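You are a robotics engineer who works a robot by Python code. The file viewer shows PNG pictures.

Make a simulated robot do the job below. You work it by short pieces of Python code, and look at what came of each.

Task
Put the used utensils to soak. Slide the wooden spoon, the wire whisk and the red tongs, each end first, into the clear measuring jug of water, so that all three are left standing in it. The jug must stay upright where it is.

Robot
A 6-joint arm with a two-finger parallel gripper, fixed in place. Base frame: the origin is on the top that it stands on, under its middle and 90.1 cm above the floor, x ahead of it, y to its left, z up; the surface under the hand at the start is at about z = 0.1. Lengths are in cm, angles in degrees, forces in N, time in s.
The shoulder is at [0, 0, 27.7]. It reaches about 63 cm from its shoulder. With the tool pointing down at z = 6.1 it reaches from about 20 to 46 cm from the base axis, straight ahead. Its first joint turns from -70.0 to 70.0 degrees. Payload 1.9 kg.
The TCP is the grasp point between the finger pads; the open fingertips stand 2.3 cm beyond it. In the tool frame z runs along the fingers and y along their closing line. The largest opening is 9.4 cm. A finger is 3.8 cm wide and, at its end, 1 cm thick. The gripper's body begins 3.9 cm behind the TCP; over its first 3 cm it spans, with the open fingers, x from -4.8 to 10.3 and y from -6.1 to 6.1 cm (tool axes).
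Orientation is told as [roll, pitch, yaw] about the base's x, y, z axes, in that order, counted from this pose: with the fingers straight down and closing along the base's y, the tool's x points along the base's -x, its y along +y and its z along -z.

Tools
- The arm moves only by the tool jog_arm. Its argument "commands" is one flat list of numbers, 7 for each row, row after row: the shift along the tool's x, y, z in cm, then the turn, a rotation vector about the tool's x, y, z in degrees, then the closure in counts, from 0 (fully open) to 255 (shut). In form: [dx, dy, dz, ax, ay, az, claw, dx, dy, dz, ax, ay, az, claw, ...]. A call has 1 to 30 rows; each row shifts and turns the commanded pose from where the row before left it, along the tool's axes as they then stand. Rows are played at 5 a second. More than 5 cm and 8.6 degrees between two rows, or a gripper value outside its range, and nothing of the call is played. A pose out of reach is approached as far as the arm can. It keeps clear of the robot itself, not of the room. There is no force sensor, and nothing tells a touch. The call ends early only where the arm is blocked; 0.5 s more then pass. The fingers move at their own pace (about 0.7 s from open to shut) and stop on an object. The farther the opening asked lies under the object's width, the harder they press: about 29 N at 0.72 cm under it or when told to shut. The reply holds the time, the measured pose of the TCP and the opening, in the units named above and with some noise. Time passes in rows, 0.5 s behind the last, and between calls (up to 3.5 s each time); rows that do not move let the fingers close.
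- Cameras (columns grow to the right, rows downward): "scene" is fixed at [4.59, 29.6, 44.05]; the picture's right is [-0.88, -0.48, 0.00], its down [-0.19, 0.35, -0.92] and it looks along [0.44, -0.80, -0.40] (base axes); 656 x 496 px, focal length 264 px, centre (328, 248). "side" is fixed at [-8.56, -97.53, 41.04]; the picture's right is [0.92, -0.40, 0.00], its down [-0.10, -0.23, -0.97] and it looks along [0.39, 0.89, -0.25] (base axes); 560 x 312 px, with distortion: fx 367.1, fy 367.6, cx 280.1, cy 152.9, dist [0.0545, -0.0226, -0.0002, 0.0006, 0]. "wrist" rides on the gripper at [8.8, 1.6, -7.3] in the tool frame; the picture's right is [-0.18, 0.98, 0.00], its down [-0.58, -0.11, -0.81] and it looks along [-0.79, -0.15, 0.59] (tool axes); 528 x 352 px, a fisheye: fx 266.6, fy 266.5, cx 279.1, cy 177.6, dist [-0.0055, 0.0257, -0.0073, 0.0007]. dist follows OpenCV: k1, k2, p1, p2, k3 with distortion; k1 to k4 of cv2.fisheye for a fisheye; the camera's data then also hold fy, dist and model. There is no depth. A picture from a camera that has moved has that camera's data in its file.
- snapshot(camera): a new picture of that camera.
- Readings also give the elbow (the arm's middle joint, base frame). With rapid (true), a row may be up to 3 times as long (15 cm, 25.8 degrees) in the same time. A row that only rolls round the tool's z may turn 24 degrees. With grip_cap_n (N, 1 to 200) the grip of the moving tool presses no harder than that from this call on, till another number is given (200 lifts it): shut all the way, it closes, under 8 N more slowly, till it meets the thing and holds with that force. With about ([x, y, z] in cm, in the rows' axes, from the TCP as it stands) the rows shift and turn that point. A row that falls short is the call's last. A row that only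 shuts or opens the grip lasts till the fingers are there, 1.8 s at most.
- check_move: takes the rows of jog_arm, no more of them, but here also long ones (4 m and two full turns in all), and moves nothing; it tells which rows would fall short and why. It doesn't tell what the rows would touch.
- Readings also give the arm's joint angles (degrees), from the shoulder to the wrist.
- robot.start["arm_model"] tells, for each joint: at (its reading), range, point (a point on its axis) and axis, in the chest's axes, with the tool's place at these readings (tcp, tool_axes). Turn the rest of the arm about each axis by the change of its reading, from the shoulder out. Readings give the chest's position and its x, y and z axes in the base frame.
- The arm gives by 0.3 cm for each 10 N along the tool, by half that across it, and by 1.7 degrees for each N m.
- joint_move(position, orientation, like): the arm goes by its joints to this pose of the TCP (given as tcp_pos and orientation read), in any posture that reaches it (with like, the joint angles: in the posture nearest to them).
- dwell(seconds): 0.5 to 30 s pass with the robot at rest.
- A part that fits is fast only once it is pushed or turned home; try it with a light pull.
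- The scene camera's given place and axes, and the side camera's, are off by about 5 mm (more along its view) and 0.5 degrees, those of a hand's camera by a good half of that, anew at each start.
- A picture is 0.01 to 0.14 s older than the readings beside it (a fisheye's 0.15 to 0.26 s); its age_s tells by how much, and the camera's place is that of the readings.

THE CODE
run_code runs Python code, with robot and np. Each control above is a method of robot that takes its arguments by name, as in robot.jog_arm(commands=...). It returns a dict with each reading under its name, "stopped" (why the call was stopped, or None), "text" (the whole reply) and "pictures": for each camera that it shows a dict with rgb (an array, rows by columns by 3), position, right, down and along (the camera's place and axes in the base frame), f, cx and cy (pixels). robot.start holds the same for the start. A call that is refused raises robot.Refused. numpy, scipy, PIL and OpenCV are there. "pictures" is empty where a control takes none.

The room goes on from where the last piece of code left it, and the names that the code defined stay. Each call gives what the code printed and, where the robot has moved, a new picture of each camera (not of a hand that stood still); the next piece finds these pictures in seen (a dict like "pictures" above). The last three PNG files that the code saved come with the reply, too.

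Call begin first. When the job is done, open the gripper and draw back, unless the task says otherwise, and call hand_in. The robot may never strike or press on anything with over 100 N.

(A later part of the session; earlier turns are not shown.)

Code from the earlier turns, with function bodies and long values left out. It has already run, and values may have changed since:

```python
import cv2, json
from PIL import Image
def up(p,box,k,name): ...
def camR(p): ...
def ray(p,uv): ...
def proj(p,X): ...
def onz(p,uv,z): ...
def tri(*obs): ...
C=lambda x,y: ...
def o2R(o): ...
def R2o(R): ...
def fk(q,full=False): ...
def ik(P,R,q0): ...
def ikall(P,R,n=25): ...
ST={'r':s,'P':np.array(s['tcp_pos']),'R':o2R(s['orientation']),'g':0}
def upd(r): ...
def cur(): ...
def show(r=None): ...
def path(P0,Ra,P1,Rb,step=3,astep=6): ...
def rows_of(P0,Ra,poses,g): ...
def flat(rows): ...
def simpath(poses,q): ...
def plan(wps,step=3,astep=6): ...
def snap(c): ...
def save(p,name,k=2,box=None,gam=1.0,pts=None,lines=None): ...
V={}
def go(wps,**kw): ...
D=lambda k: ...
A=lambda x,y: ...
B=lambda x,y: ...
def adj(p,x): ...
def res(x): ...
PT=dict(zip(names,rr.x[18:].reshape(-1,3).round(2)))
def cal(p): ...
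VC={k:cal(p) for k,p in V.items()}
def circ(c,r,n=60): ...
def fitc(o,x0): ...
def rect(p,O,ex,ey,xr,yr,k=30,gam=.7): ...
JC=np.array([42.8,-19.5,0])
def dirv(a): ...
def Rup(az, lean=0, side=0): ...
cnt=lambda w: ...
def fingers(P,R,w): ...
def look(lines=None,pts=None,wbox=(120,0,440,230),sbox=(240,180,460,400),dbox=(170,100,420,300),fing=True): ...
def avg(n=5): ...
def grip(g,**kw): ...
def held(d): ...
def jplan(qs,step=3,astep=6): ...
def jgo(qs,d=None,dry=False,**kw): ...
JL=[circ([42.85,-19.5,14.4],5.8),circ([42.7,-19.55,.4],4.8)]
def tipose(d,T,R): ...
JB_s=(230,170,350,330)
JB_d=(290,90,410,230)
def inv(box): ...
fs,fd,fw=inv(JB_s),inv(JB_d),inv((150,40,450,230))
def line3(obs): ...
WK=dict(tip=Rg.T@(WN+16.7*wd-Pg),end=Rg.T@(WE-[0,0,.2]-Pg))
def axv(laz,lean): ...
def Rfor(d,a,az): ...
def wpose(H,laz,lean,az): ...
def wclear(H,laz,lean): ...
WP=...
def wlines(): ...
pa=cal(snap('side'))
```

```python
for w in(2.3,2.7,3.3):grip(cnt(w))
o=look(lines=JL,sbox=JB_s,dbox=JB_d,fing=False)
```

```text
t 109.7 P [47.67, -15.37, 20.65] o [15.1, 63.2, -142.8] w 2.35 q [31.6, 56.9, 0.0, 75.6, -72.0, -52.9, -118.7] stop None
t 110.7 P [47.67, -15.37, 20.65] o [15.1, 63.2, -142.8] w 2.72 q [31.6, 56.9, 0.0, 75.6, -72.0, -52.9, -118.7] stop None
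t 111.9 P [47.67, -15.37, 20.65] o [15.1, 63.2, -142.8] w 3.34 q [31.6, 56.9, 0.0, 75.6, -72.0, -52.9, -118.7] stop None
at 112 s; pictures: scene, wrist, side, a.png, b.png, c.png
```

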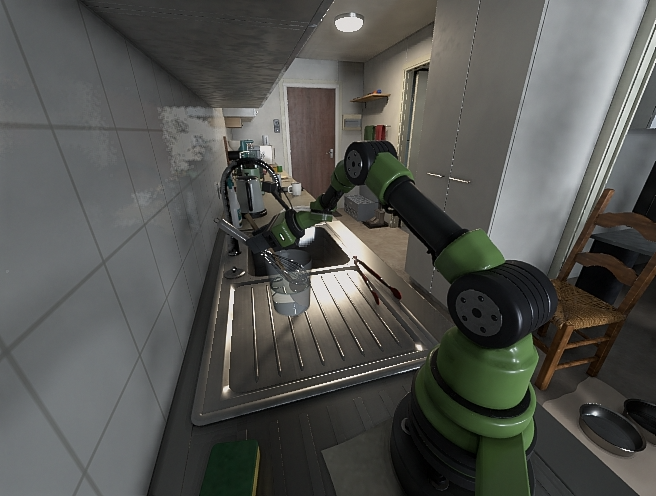

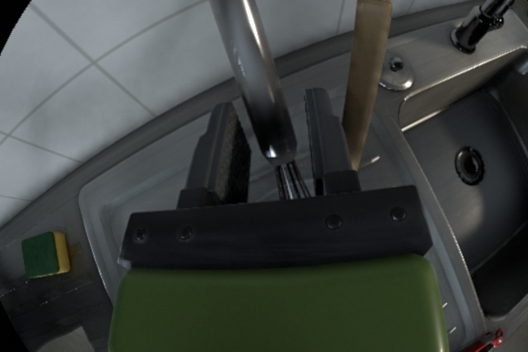

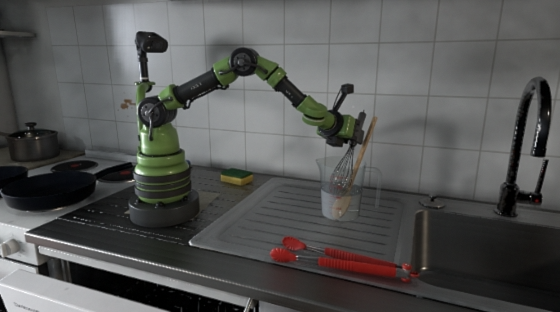

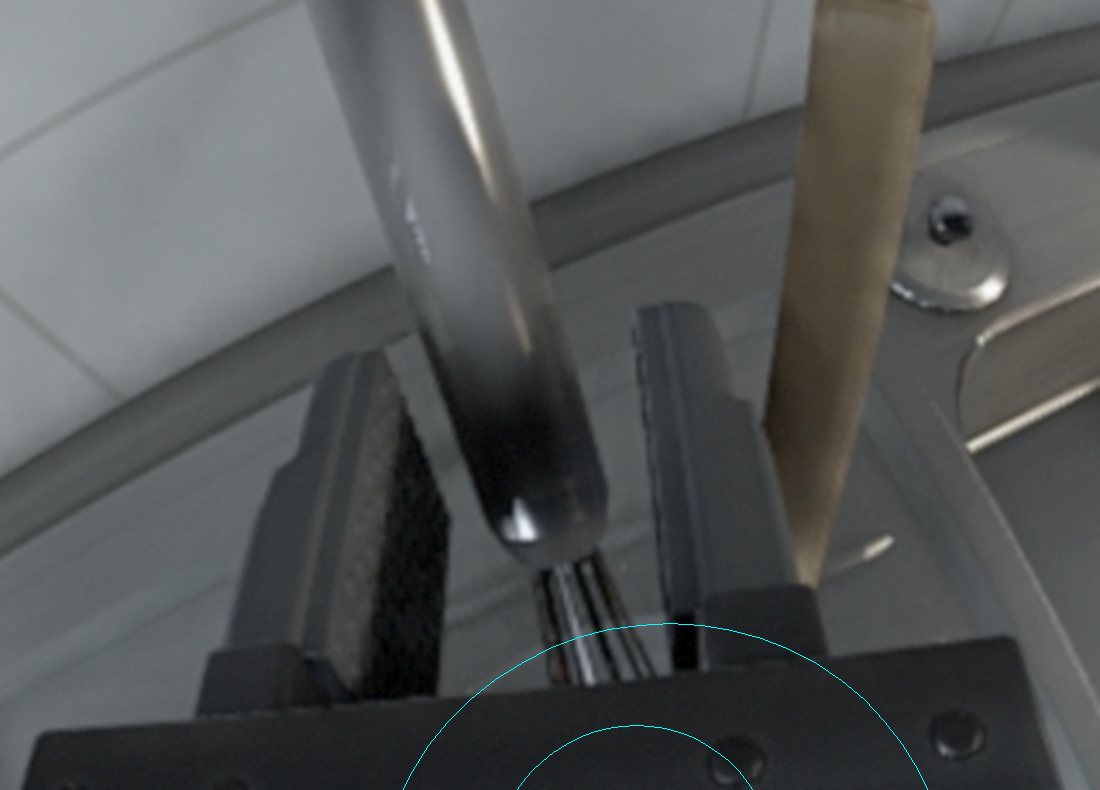

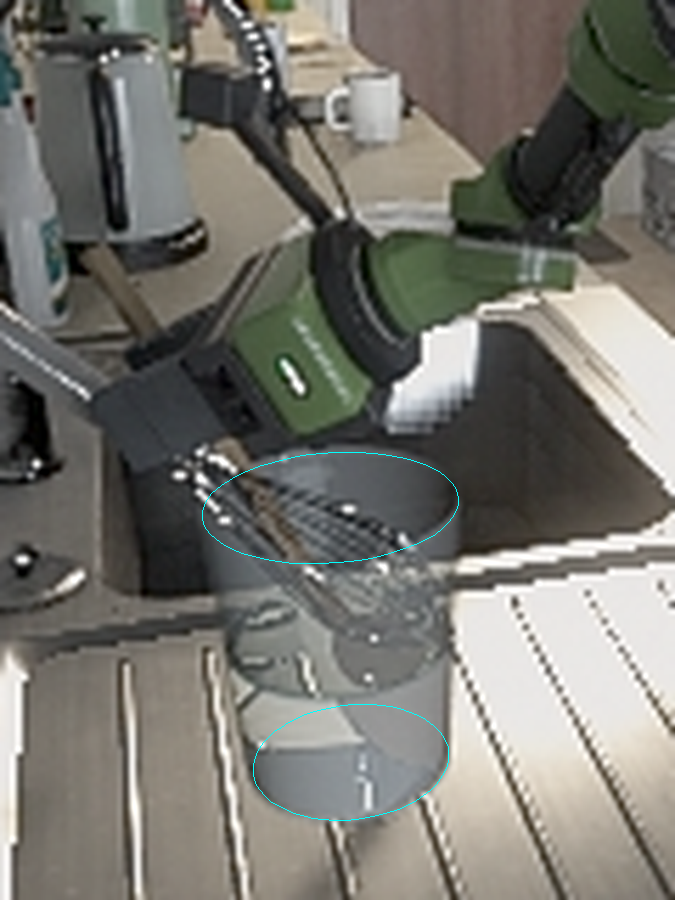

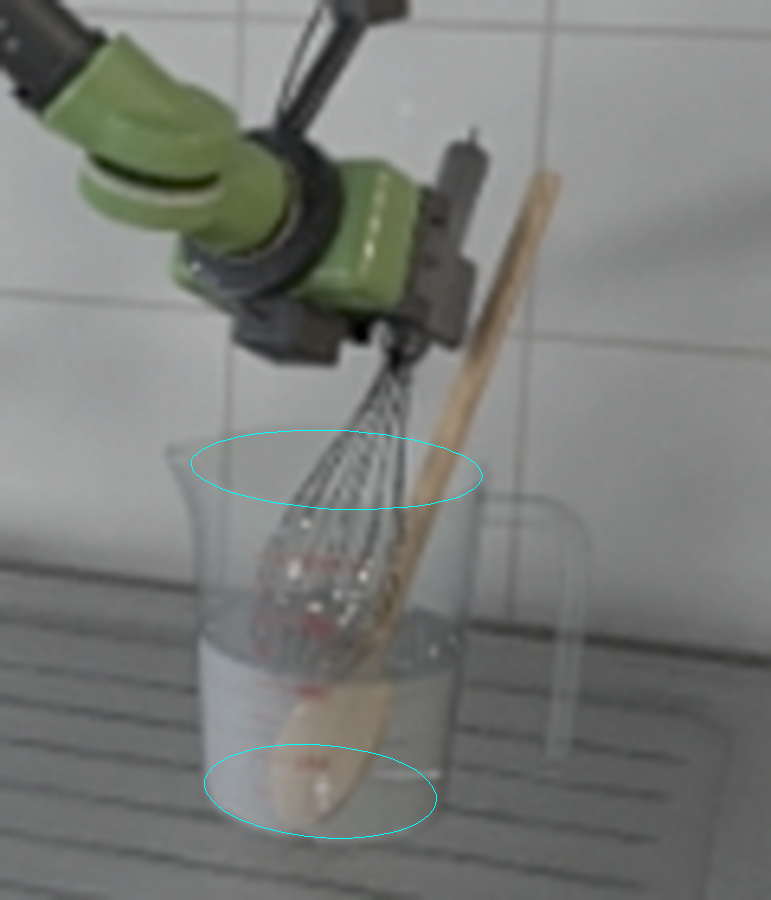

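```python
o1=o
robot.dwell(seconds=4)
JB_s2=(200,190,330,330)
o=look(lines=JL,sbox=JB_s2,dbox=(300,100,400,230),fing=False)
print(np.abs(o['wrist']['rgb'].astype(float)-o1['wrist']['rgb']).mean())
def multi(c,n=8):
    ps=[snap(c) for i in range(n)];p=cal(ps[0]);p['rgb']=np.mean([x['rgb'] for x in ps],0).astype(np.uint8);return p
pm=multi('side');save(pm,'c.png',10,box=(310,135,390,225),gam=.7)
```

```text
2.63289858815427
at 117 s; pictures: scene, wrist, side, a.png, b.png, c.png
```

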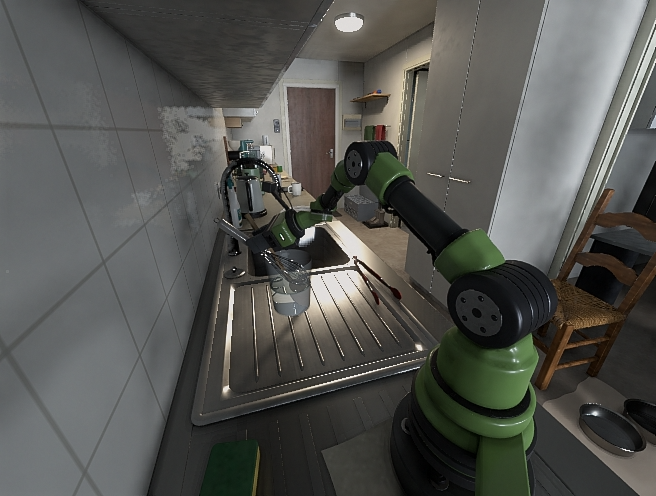

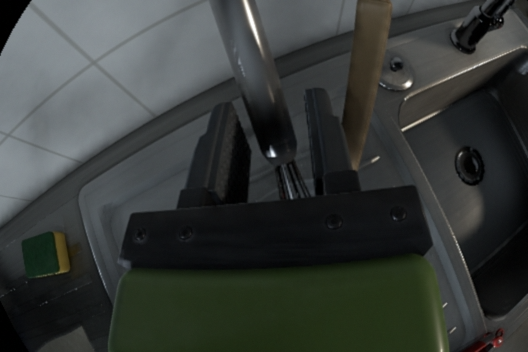

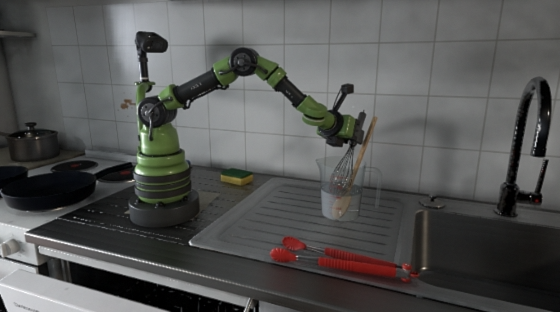

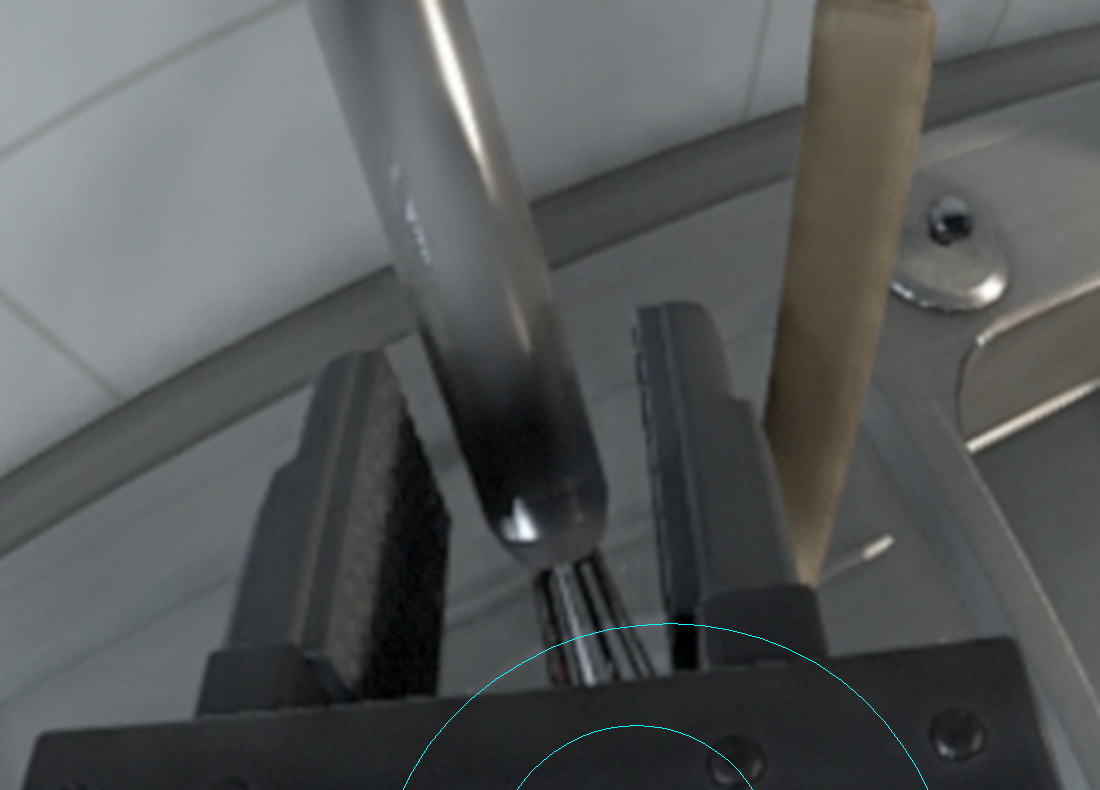

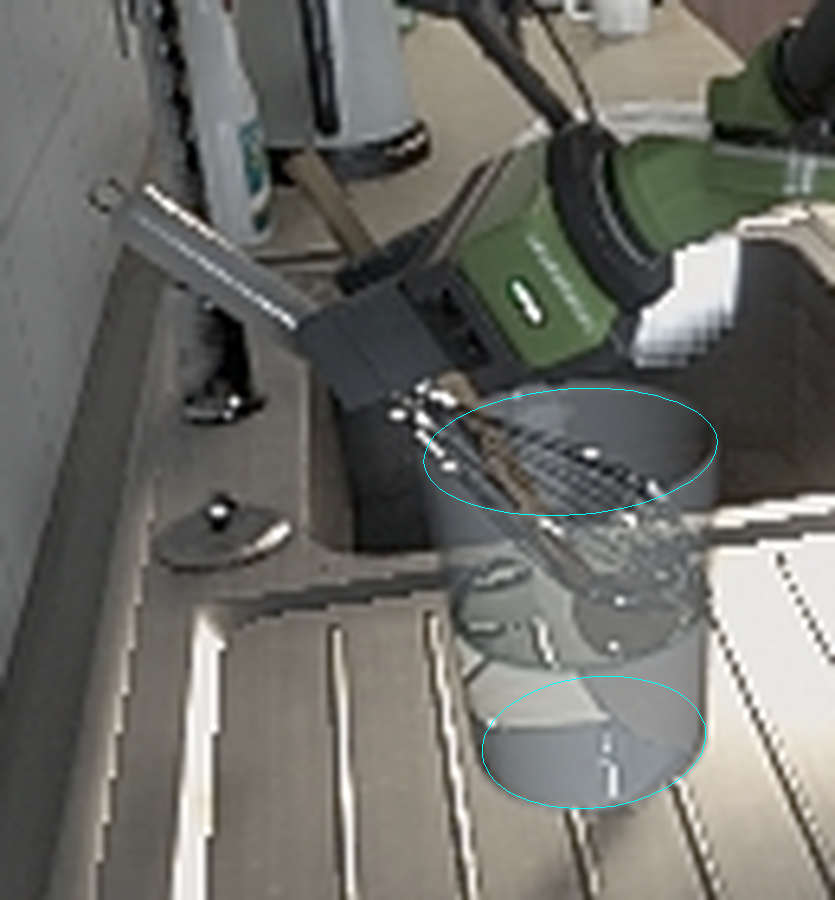

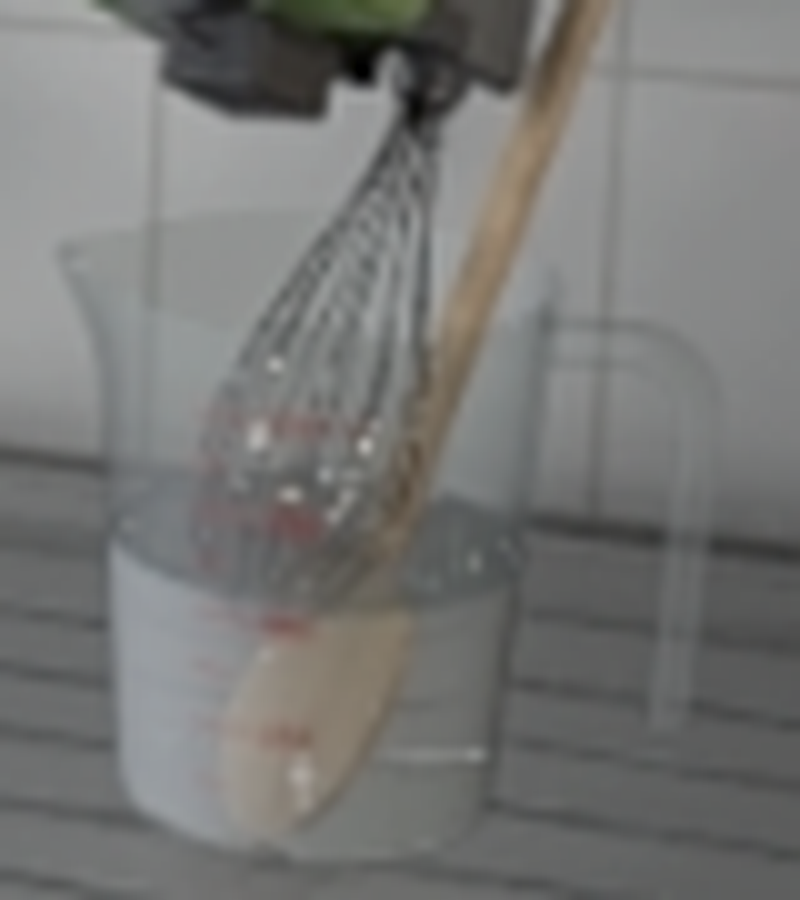

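```python
fs2=inv(JB_s2);fw0=inv((120,0,440,230));fm=lambda x,y:(310+(x+.5)/10-.5,135+(y+.5)/10-.5)
wend=tri((o['scene'],fs2(125,207)),(o['side'],fd(468,148)));print('end',wend, wend[0]-JC)
wneck=tri((o['side'],fm(420,90)),(o['wrist'],fw0(560,530)));print('neck',wneck,wneck[0]-JC)
Lw=line3([(o['scene'],fs2(125,207),fs2(630,540)),(o['side'],fd(468,148),fm(290,500)),(o['wrist'],fw0(385,0),fw0(560,530))])
a=Lw(20)-Lw(10);a/=np.linalg.norm(a);print('lean',np.degrees(np.arccos(a[2])),'az',np.degrees(np.arctan2(a[1],a[0])))
Eend=Lw(wend[0][2]);T=Eend-27.7*a;print('tip',T-JC,'H',T+4.5*a-JC,wclear(T+4.5*a-JC,np.degrees(np.arctan2(a[1],a[0])),np.degrees(np.arccos(a[2]))))
P_,R_=cur();print('tool coords',[(R_.T@(T+s_*a-P_)).round(2) for s_ in(16.5,19,22,27.7)])
Ls=line3([(o['scene'],fs2(300,160),fs2(575,570)),(o['side'],fd(548,175),fm(395,540)),(o['wrist'],fw0(875,0),fw0(800,500))])
for z in(0.6,4,7,14.4,20,26):print((Ls(z)-JC).round(2))
```

```text
end (array([ 55.19, -10.22,  25.28]), [0.14, 0.14]) [12.39  9.28 25.28]
neck (array([ 48.52, -15.41,  18.  ]), [0.04, 0.04]) [ 5.72  4.09 18.  ]
lean 48.757344967331086 az 38.43377967760208
tip [-3.84616692 -3.56049972  7.01879083] H [-1.19565472 -1.45718414  9.98541326] {'zmin': np.float64(6.48), 'low': np.float64(-0.46), 'rim': np.float64(0.14)}
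tool coords [array([-2.09,  0.06,  2.05]), array([ 0.23, -0.23,  2.94]), array([ 3.01, -0.57,  4.01]), array([ 8.29, -1.21,  6.05])]
[-2.08 -2.98  0.6 ]
[-0.26 -2.31  4.  ]
[ 1.35 -1.72  7.  ]
[ 5.3  -0.26 14.4 ]
[ 8.3   0.84 20.  ]
[11.51  2.01 26.  ]
at 117 s; pictures: none, as the robot has not moved
```

```python
pa=multi('wrist');pb_=multi('scene')
robot.dwell(seconds=30)
pc=multi('wrist');pd=multi('scene')
def shift(a,b,box):
    x0,y0,x1,y1=box;g=lambda p:cv2.cvtColor(p['rgb'],cv2.COLOR_RGB2GRAY)[y0:y1,x0:x1].astype(np.float32)
    w=np.eye(2,3,dtype=np.float32);cc,w=cv2.findTransformECC(g(a),g(b),w,cv2.MOTION_TRANSLATION,(3,100,1e-6),None,1);return w[:,2].round(2),round(cc,3)
print(shift(pa,pc,(255,130,302,175)),shift(pb_,pd,(210,212,245,242)))
save(pd,'b.png',8,box=(205,205,325,325),gam=.7)
```

```text
(array([0.02, 0.02], dtype=float32), 0.998) (array([0., 0.], dtype=float32), 1.0)
at 147 s; pictures: scene, wrist, side, b.png
```

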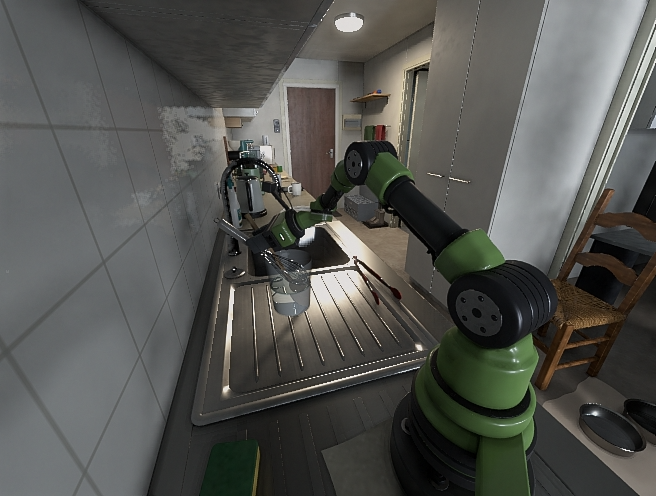

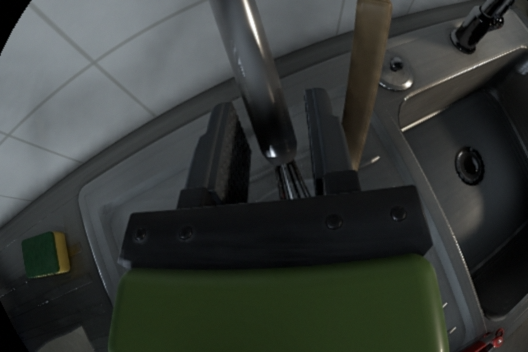

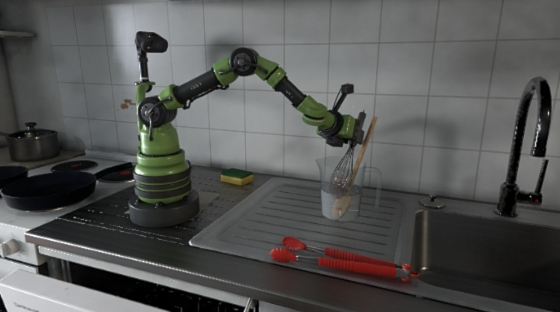

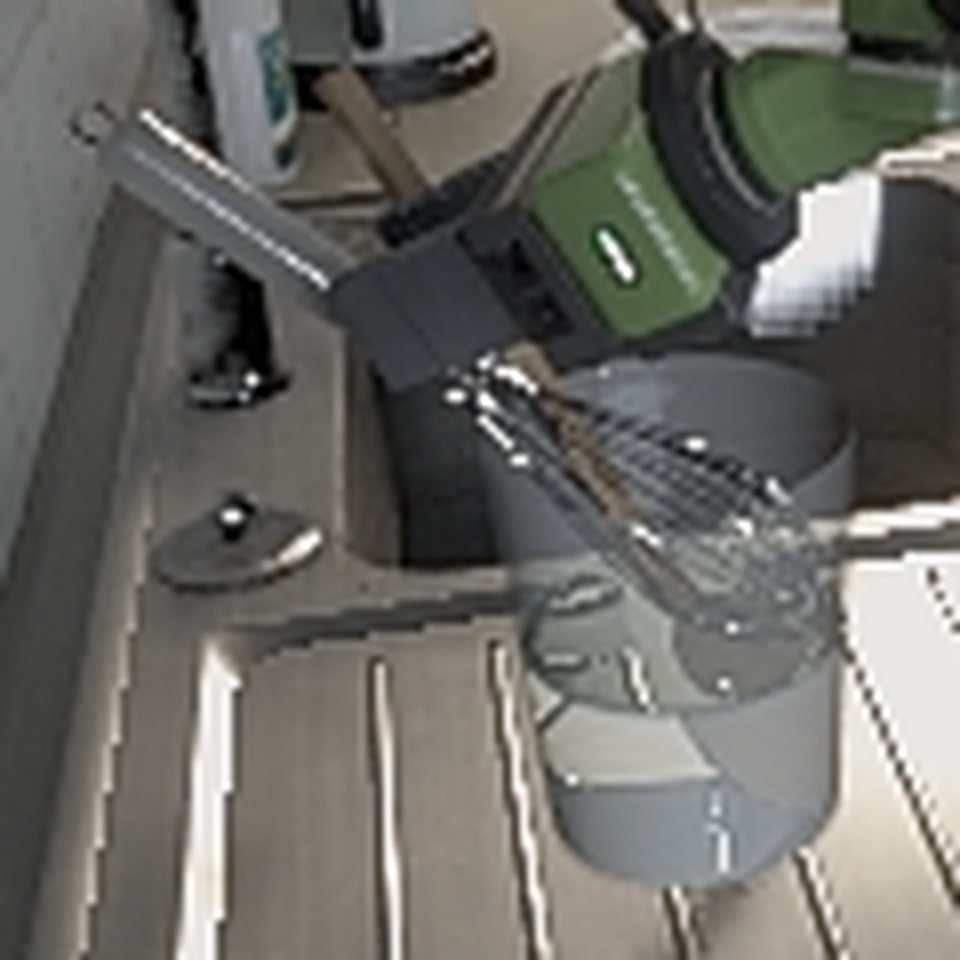

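```python
avg(3);P_,R_=cur()
go([(P_-3*R_[:,2],R_)],step=.5)
go([(P_-7*R_[:,2]+[0,0,1],R_),(np.array([35,-21,31.]),Rup(5,25))],step=2)
grip(0)
show(avg(2))
o=look(lines=JL,wbox=(150,0,450,230),sbox=JB_s2,dbox=(300,100,400,230),fing=False);V['s2']=o
```

```text
t 150.2 P [45.17, -16.33, 21.97] o [15.1, 63.2, -142.8] w 3.34 q [34.8, 51.8, 0.0, 82.8, -71.4, -55.8, -120.5] stop None
t 152.4 P [35.13, -21.12, 30.91] o [0.3, 64.6, -174.5] w 3.34 q [48.4, 25.9, 0.0, 105.9, -72.3, -54.6, -110.4] stop None
t 153.7 P [35.12, -21.13, 30.91] o [0.3, 64.6, -174.5] w 9.37 q [48.4, 25.9, 0.0, 106.0, -72.3, -54.6, -110.3] stop None
t 154.7 P [ 35.12 -21.13  30.91] o [   0.3   64.6 -174.5] w 9.37 q [48.4, 25.9, 0.0, 106.0, -72.3, -54.6, -110.3] stop None
at 155 s; pictures: scene, wrist, side, a.png, b.png, c.png
```

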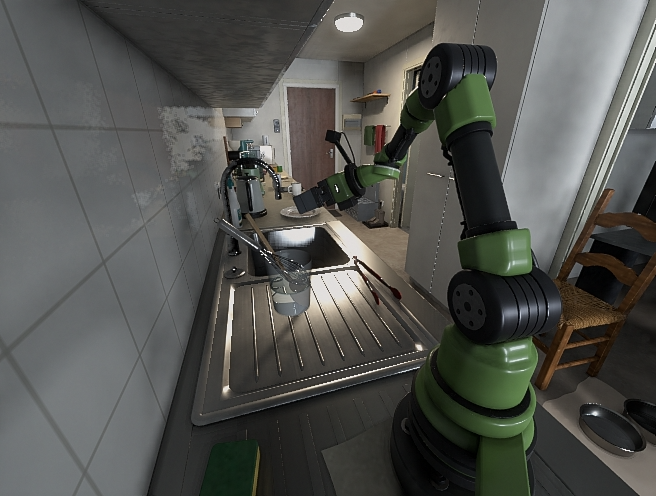

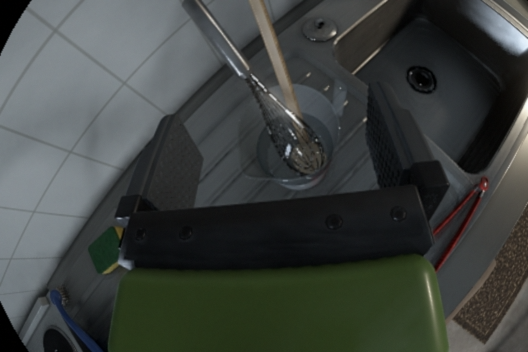

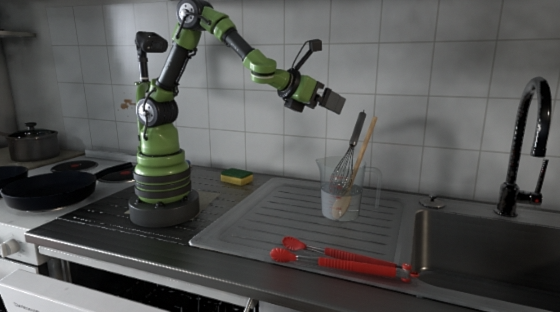

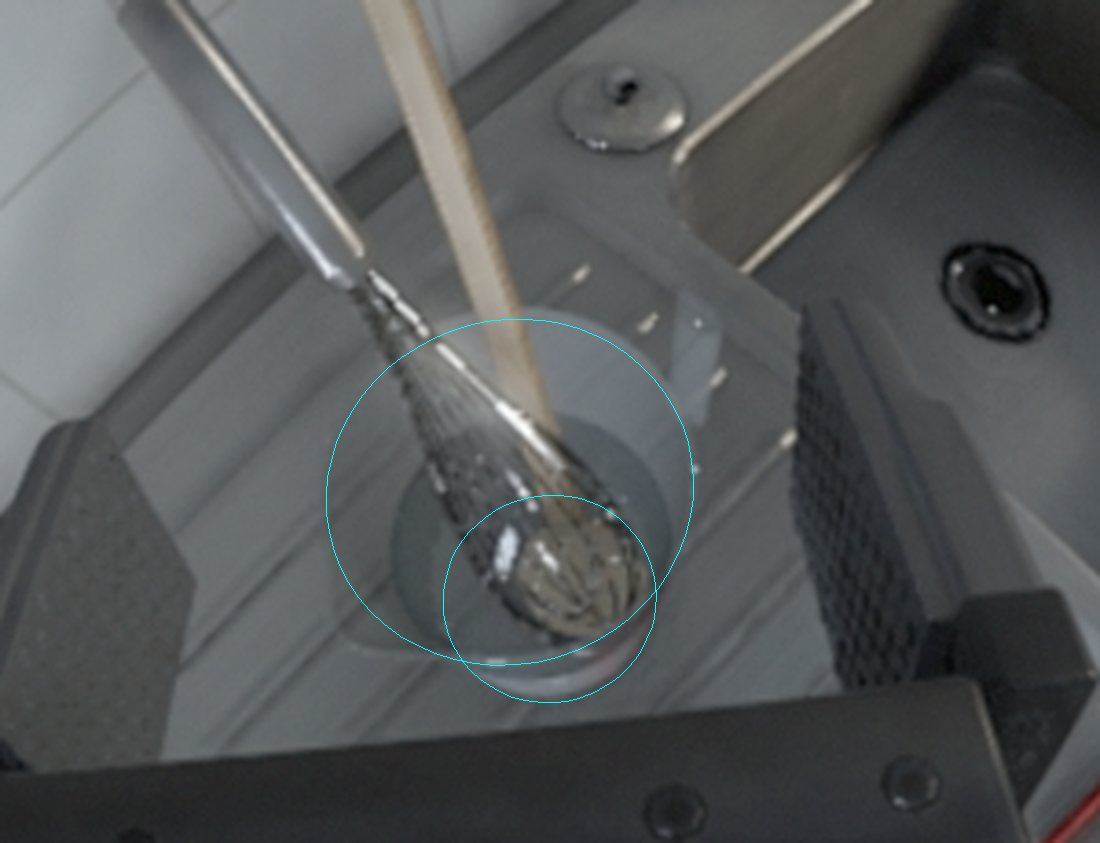

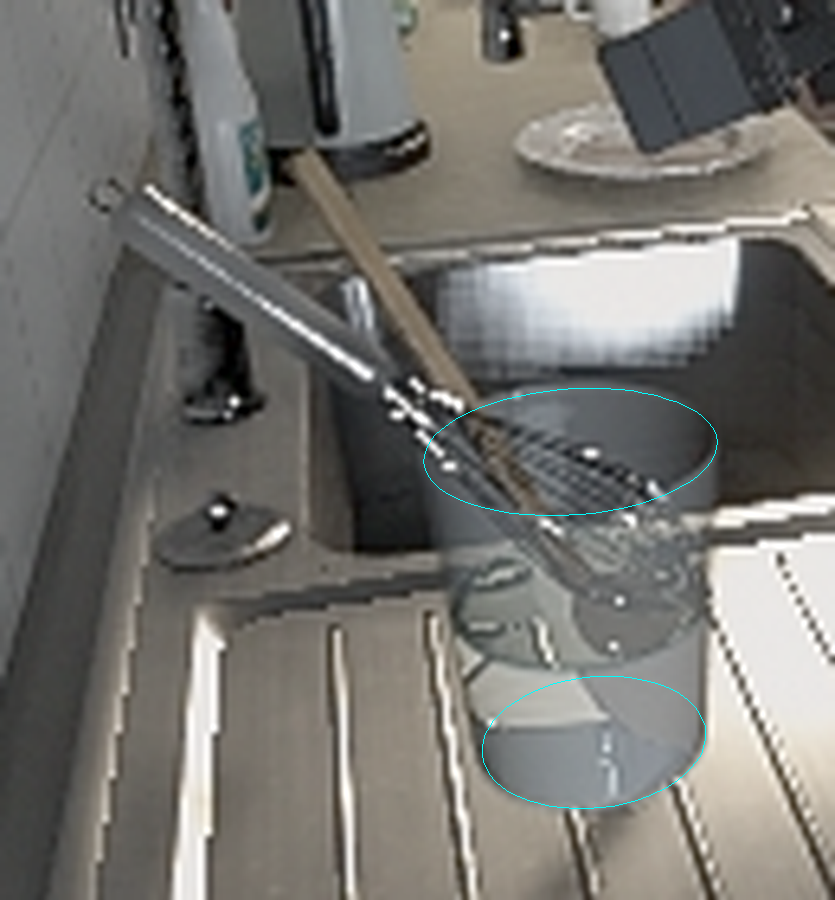

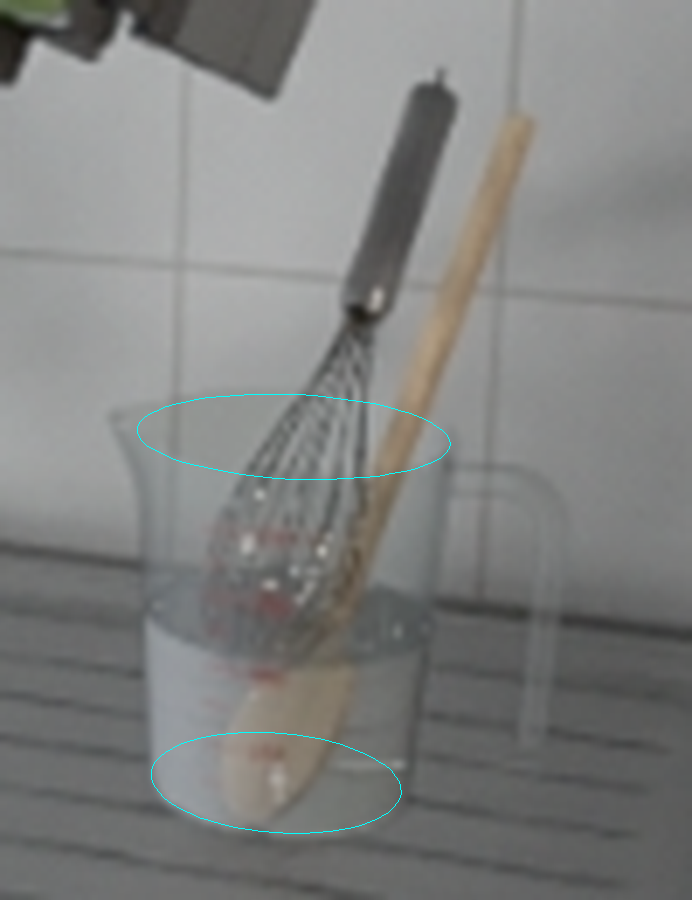

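```python
TT=(PT['tip1']+PT['tip2'])/2;TH=PT['hinge'].copy();TH[2]=2.0
td=TH-TT;td[2]=0;print(np.linalg.norm(td));td/=np.linalg.norm(td);tn=np.array([-td[1],td[0],0]);taz=np.degrees(np.arctan2(td[1],td[0]));print(taz)
O=TT.copy();O[2]=2.0
im=[rect(VC[v],O,td,tn,(-3,31),(-6,6),30) for v in('v4','v5')]
im.append(rect(VC['si'],PT['tip2']*[1,1,0],(PT['hinge']-PT['tip2'])*[1,1,0]/26.3,[0,0,1],(-3,31),(-2,6),30))
Image.fromarray(np.vstack(im)).save('a.png')
for s_,t in((12.5,20),(13.5,25),(14,28)):
    C_=TT*[1,1,0]+s_*td+[0,0,2]
    for o_ in((0,t,taz+180),(0,-t,taz)):
        R=o2R(o_);P=C_-.9*R[:,2]
        print(s_,t,o_[2].round(),P.round(1),R[:,2].round(2),[q.tolist() for q in ikall(P,R,14)])
```

```text
26.00760369584249
-44.766331721624084
12.5 20 135.0 [ 27.5 -40.9   2.8] [ 0.24 -0.24 -0.94] [[57.5, 83.0, 0.0, 43.0, -2.8, 40.4, 151.4], [57.5, 83.0, 0.0, 42.9, -162.0, -40.4, -7.8]]
12.5 20 -45.0 [ 27.5 -40.9   2.8] [ 0.24 -0.24 -0.94] [[57.5, 82.9, 0.0, 43.1, -161.9, -40.2, 172.0], [57.5, 82.9, 0.0, 43.1, -2.8, 40.3, -28.7]]
13.5 25 135.0 [ 28.2 -41.5   2.8] [ 0.3  -0.3  -0.91] [[57.6, 82.7, 0.0, 45.5, 3.4, 32.3, 149.8], [57.6, 82.7, 0.0, 45.5, -160.1, -32.3, -13.7]]
13.5 25 -45.0 [ 28.2 -41.5   2.8] [ 0.3  -0.3  -0.91] [[57.6, 82.7, 0.0, 45.5, -160.1, -32.2, 166.2], [57.6, 82.7, 0.0, 45.6, 3.4, 32.2, -30.2]]
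14 28 135.0 [ 28.5 -41.8   2.8] [ 0.33 -0.33 -0.88] [[57.7, 82.5, 0.0, 47.3, 8.4, 27.2, 147.6], [57.7, 82.5, 0.0, 47.3, -157.8, -27.2, -18.6]]
14 28 -45.0 [ 28.5 -41.8   2.8] [ 0.33 -0.33 -0.88] [[57.7, 82.5, 0.0, 47.4, -157.8, -27.2, 161.3], [57.7, 82.5, 0.0, 47.4, 8.5, 27.1, -32.5]]
at 155 s; pictures: a.png
```

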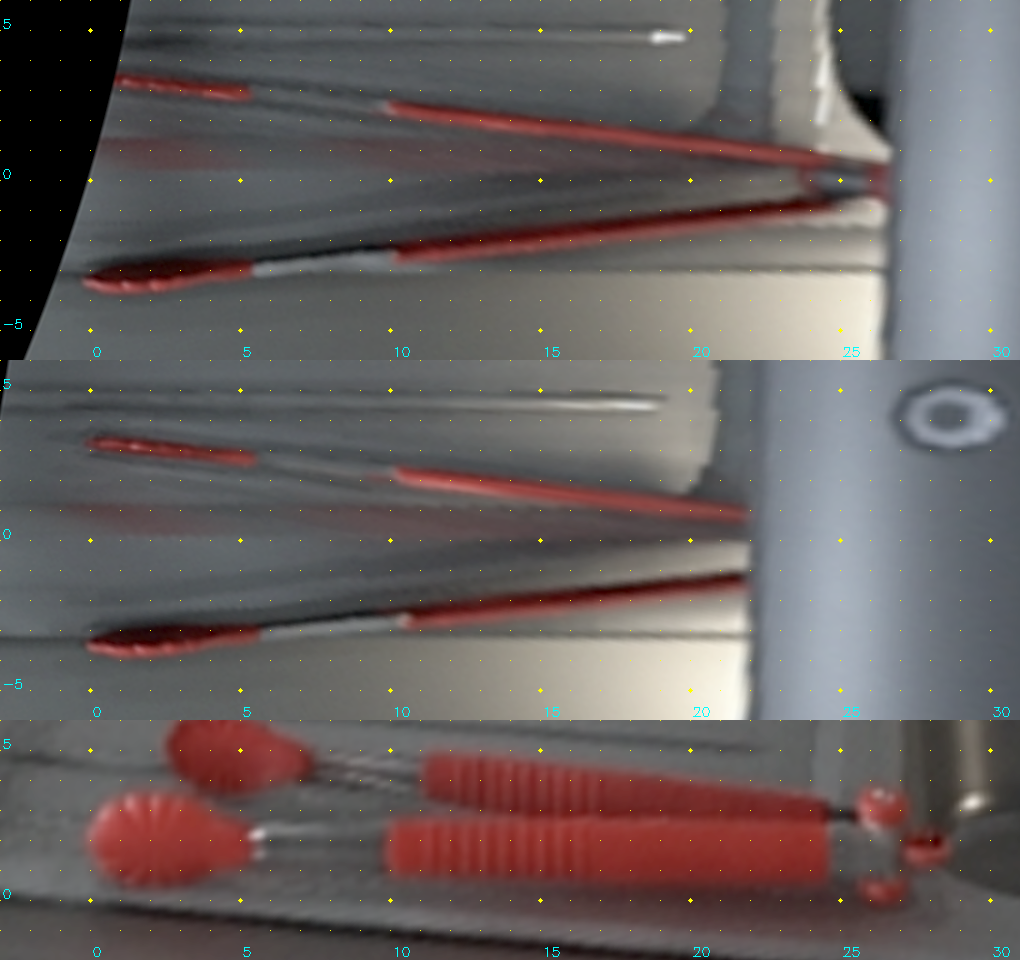

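```python
Rt=o2R((0,-25,taz));Pt=TT*[1,1,0]+13.8*td+[0,0,3.4]-0.05*tn
qt,er=ik(Pt+[0,0,5],Rt,[57,80,0,45,3,32,-30]);print(qt,er,ik(Pt,Rt,qt))
q=np.array(ST['r']['joint angles']);q1=q.copy();q1[0]=58
q2,er=ik(Pt+[0,0,16]-4*td,Rt,qt);print(q2,er)
ST['g']=cnt(7.5)
jgo([q1,q2,qt],dry=True)
```

```text
[ 57.5  74.6   0.   47.4  -0.5  39.4 -29.7] 0.0 (array([ 57.5,  84. ,   0. ,  40.5,   0.9,  36.5, -29.7]), 0.0)
[ 58.8  49.9   0.   69.9  -1.   42.2 -31.7] 0.0
0 [  52.   26.    0.  106.  -72.  -55. -110.] [ 33.9 -23.1  30.9] cam [ 31.1 -24.7  43.6]
2 [  58.   26.    0.  106.  -72.  -55. -110.] [ 31.1 -26.7  30.9] cam [ 28.2 -28.   43.6]
4 [  58.   27.    0.  104.  -68.  -49. -106.] [ 31.3 -29.   31.1] cam [ 27.7 -31.1  43.5]
6 [  58.   29.    0.  102.  -64.  -44. -102.] [ 31.3 -31.3  31.1] cam [ 26.8 -34.   43.1]
8 [ 58.  30.   0. 100. -60. -38. -97.] [ 31.  -33.4  31. ] cam [ 25.5 -36.6  42.5]
10 [ 58.  31.   0.  98. -56. -33. -93.] [ 30.6 -35.4  30.8] cam [ 23.9 -38.8  41.6]
12 [ 58.  33.   0.  96. -52. -28. -88.] [ 30.  -37.1  30.5] cam [ 22.1 -40.6  40.4]
14 [ 58.  34.   0.  94. -49. -22. -84.] [ 29.3 -38.7  30. ] cam [ 20.3 -42.   39. ]
16 [ 58.  35.   0.  92. -45. -17. -80.] [ 28.5 -40.   29.4] cam [ 18.4 -42.8  37.3]
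18 [ 58.  37.   0.  90. -41. -12. -75.] [ 27.7 -41.   28.7] cam [ 16.7 -43.2  35.5]
20 [ 58.  38.   0.  88. -37.  -6. -71.] [ 27.  -41.8  27.8] cam [ 15.2 -43.   33.6]
22 [ 58.  39.   0.  86. -33.  -1. -67.] [ 26.3 -42.4  26.9] cam [ 14.  -42.4  31.6]
24 [ 58.  41.   0.  84. -29.   5. -62.] [ 25.7 -42.7  25.9] cam [ 13.1 -41.4  29.6]
26 [ 59.  42.   0.  82. -25.  10. -58.] [ 25.2 -42.8  24.8] cam [ 12.6 -40.   27.7]
28 [ 59.  43.   0.  80. -21.  15. -54.] [ 24.8 -42.6  23.7] cam [ 12.6 -38.4  26. ]
30 [ 59.  45.   0.  78. -17.  21. -49.] [ 24.7 -42.2  22.7] cam [ 13.  -36.5  24.5]
32 [ 59.  46.   0.  76. -13.  26. -45.] [ 24.7 -41.7  21.7] cam [ 13.7 -34.6  23.4]
34 [ 59.  47.   0.  74.  -9.  31. -40.] [ 24.9 -41.   20.8] cam [ 14.8 -32.7  22.6]
36 [ 59.  49.   0.  72.  -5.  37. -36.] [ 25.2 -40.1  19.9] cam [ 16.3 -30.8  22.2]
38 [ 59.  50.   0.  70.  -1.  42. -32.] [ 25.8 -39.2  19.3] cam [ 17.9 -29.1  22.2]
40 [ 58.  62.   0.  59.  -1.  41. -31.] [ 27.5 -41.1  14. ] cam [ 19.6 -31.   16.9]
42 [ 58.  75.   0.  47.  -0.  39. -30.] [ 28.7 -42.    8.3] cam [ 20.8 -31.9  11.2]
42 [ 58.  75.   0.  47.  -0.  39. -30.] [ 28.7 -42.    8.3] cam [ 20.8 -31.9  11.2]
every row is in reach
at 155 s; pictures: scene, wrist, side
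```

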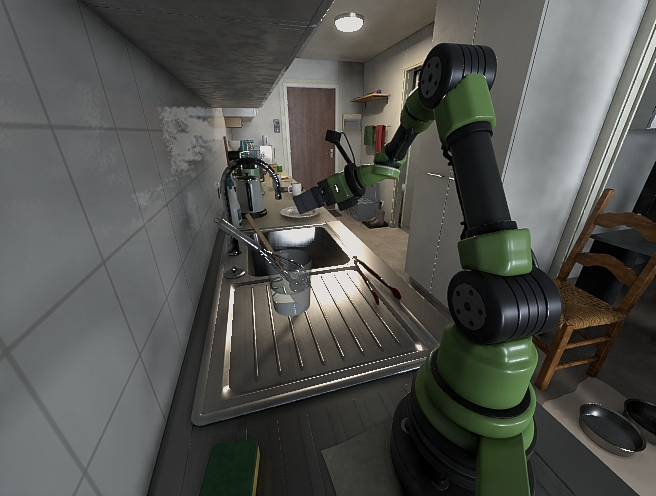

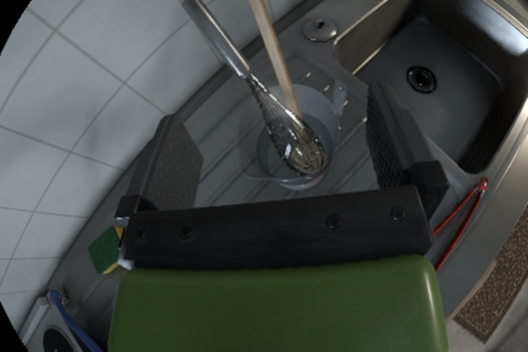

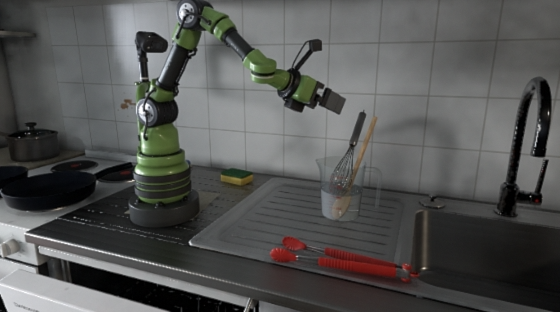

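```python
jgo([q1,q2,qt]);avg(2)
go([(Pt+[0,0,2.2],Rt)],step=.8)
show(avg(3))
o=look(sbox=(320,220,430,330),dbox=(250,190,430,300))
```

```text
t 164.9 P [28.67, -41.89, 8.45] o [0.0, -24.7, -44.8] w 7.47 q [57.3, 74.2, 0.0, 48.0, -0.6, 39.3, -29.4] stop None
t 167.2 P [28.67, -42.02, 5.54] o [0.0, -25.1, -44.8] w 7.47 q [57.5, 79.5, 0.0, 44.8, 0.9, 36.6, -29.6] stop None
t 168.7 P [ 28.7  -42.02   5.56] o [  0.  -25.2 -44.8] w 7.47 q [57.4, 79.5, 0.0, 44.8, 0.8, 36.5, -29.6] stop None
at 169 s; pictures: scene, wrist, side, a.png, b.png, c.png
```

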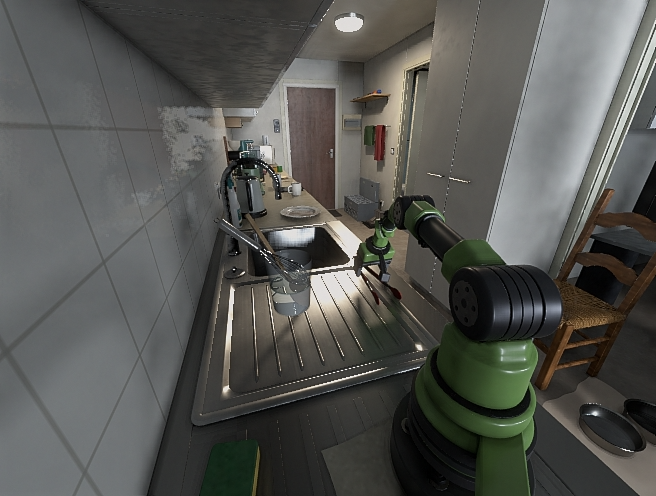

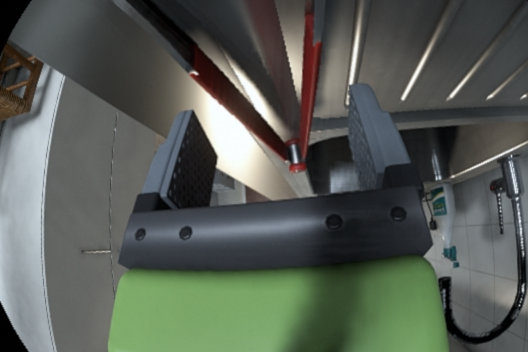

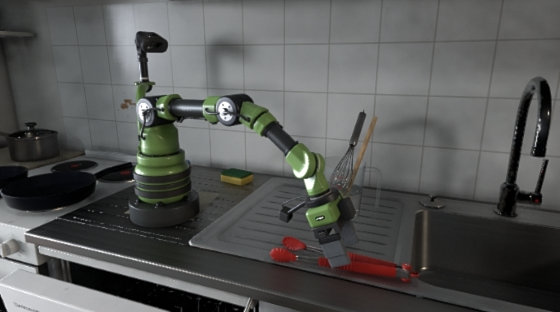

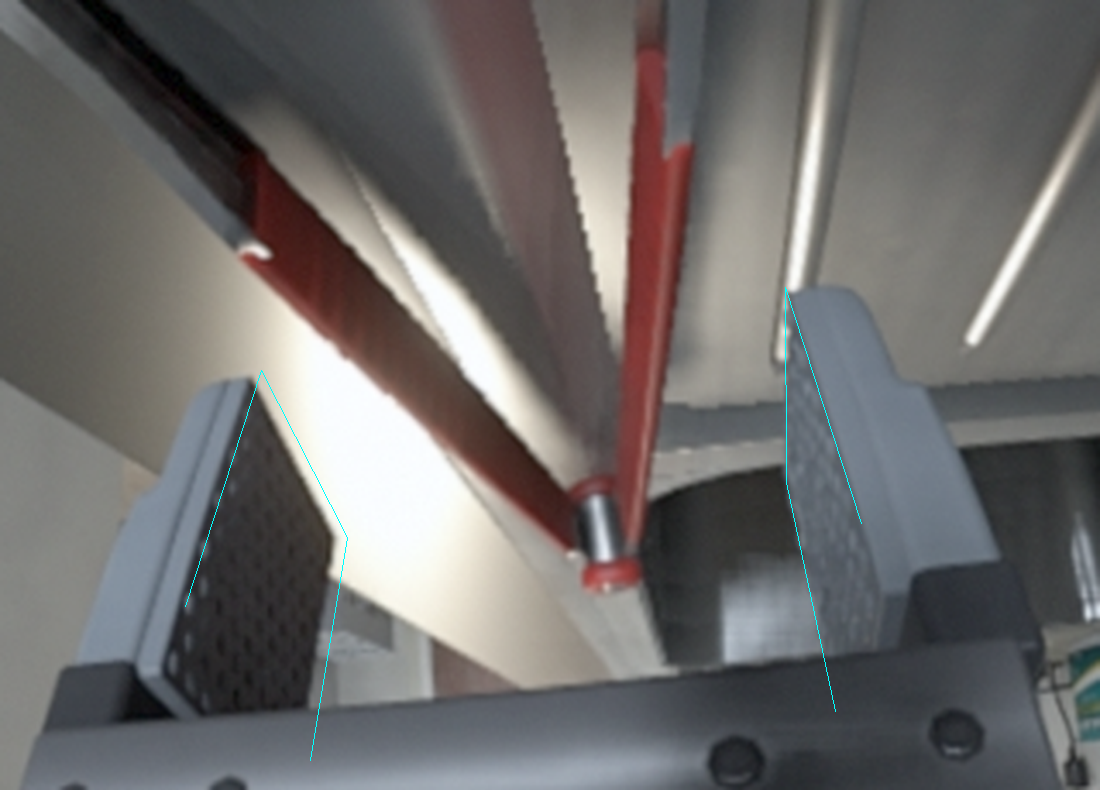

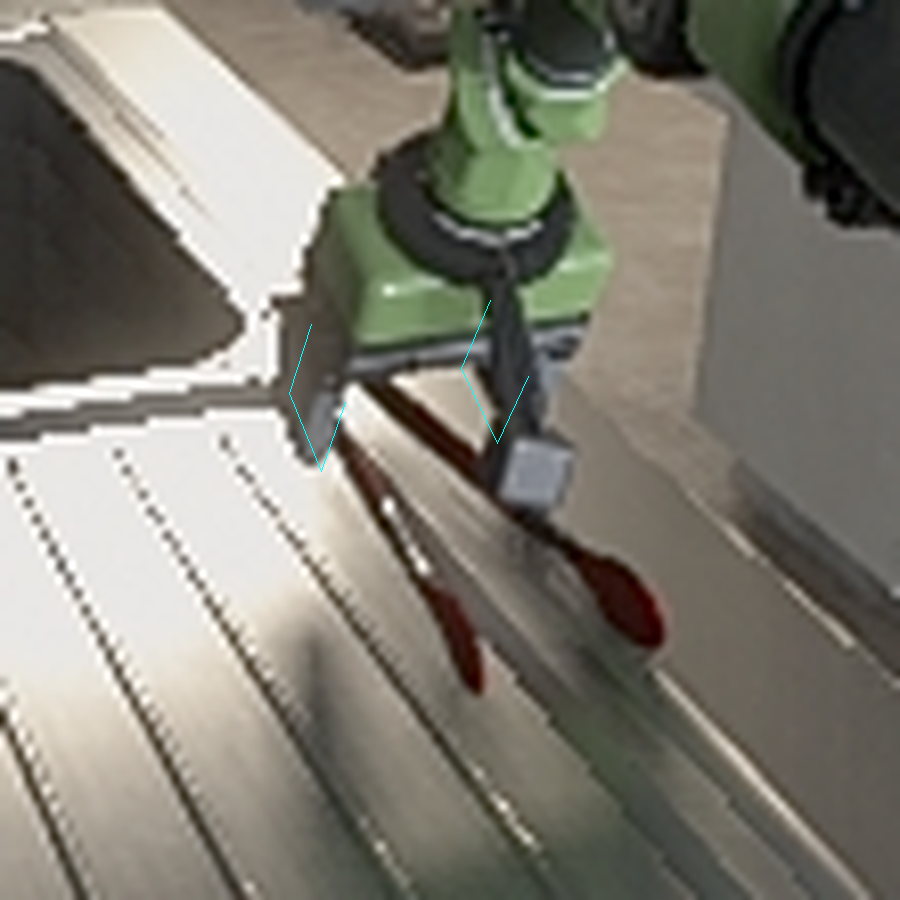

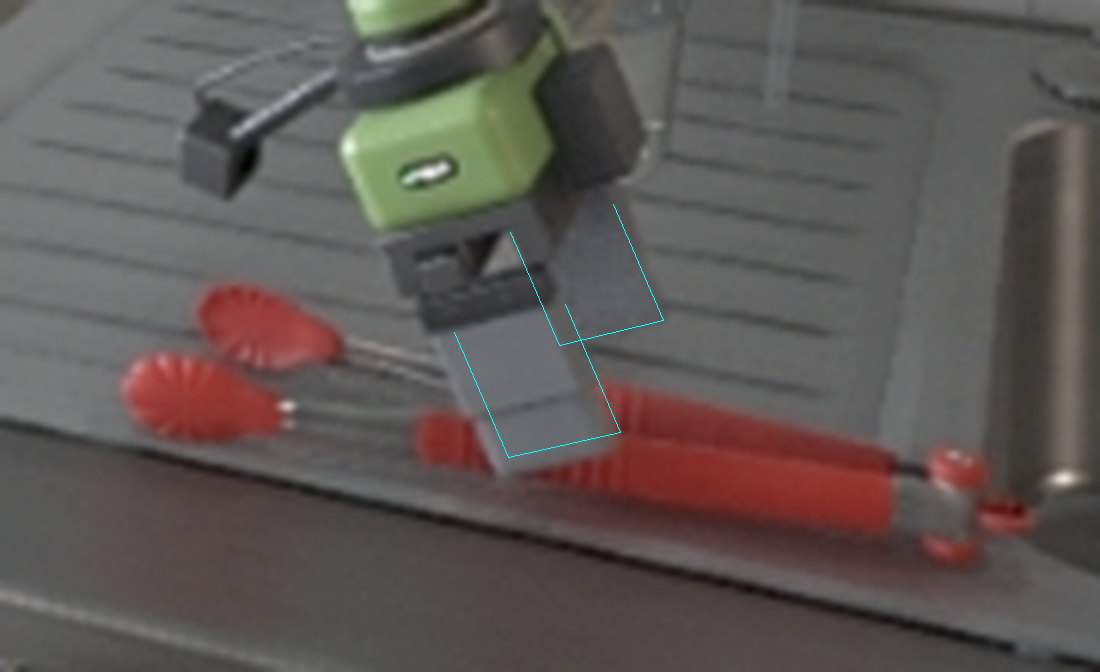

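```python
go([(Pt+[0,0,.1],Rt)],step=.5)
show(avg(2))
grip(cnt(5.4),grip_cap_n=15);grip(cnt(4.4));grip(cnt(3.6))
o=look(sbox=(320,220,430,330),dbox=(250,190,430,300),fing=False)
```

```text
t 170.8 P [28.52, -41.97, 3.43] o [0.2, -24.7, -44.8] w 7.47 q [57.6, 83.8, 0.0, 40.7, 0.8, 36.9, -29.8] stop None
t 171.8 P [ 28.52 -41.97   3.42] o [  0.2 -24.7 -44.8] w 7.47 q [57.6, 83.8, 0.0, 40.7, 0.8, 36.9, -29.8] stop None
t 173.7 P [28.11, -42.44, 3.31] o [-1.3, -24.8, -44.1] w 5.76 q [58.0, 84.0, 0.0, 40.3, -0.5, 36.6, -29.7] stop None
t 175.9 P [28.55, -42.07, 3.43] o [-0.1, -24.7, -44.5] w 4.44 q [57.5, 83.6, 0.0, 41.1, 0.7, 36.4, -29.7] stop None
t 177.5 P [28.53, -42.07, 3.44] o [-0.3, -24.8, -44.6] w 3.58 q [57.5, 83.6, 0.0, 41.1, 0.4, 36.4, -29.5] stop None
at 178 s; pictures: scene, wrist, side, a.png, b.png, c.png
```

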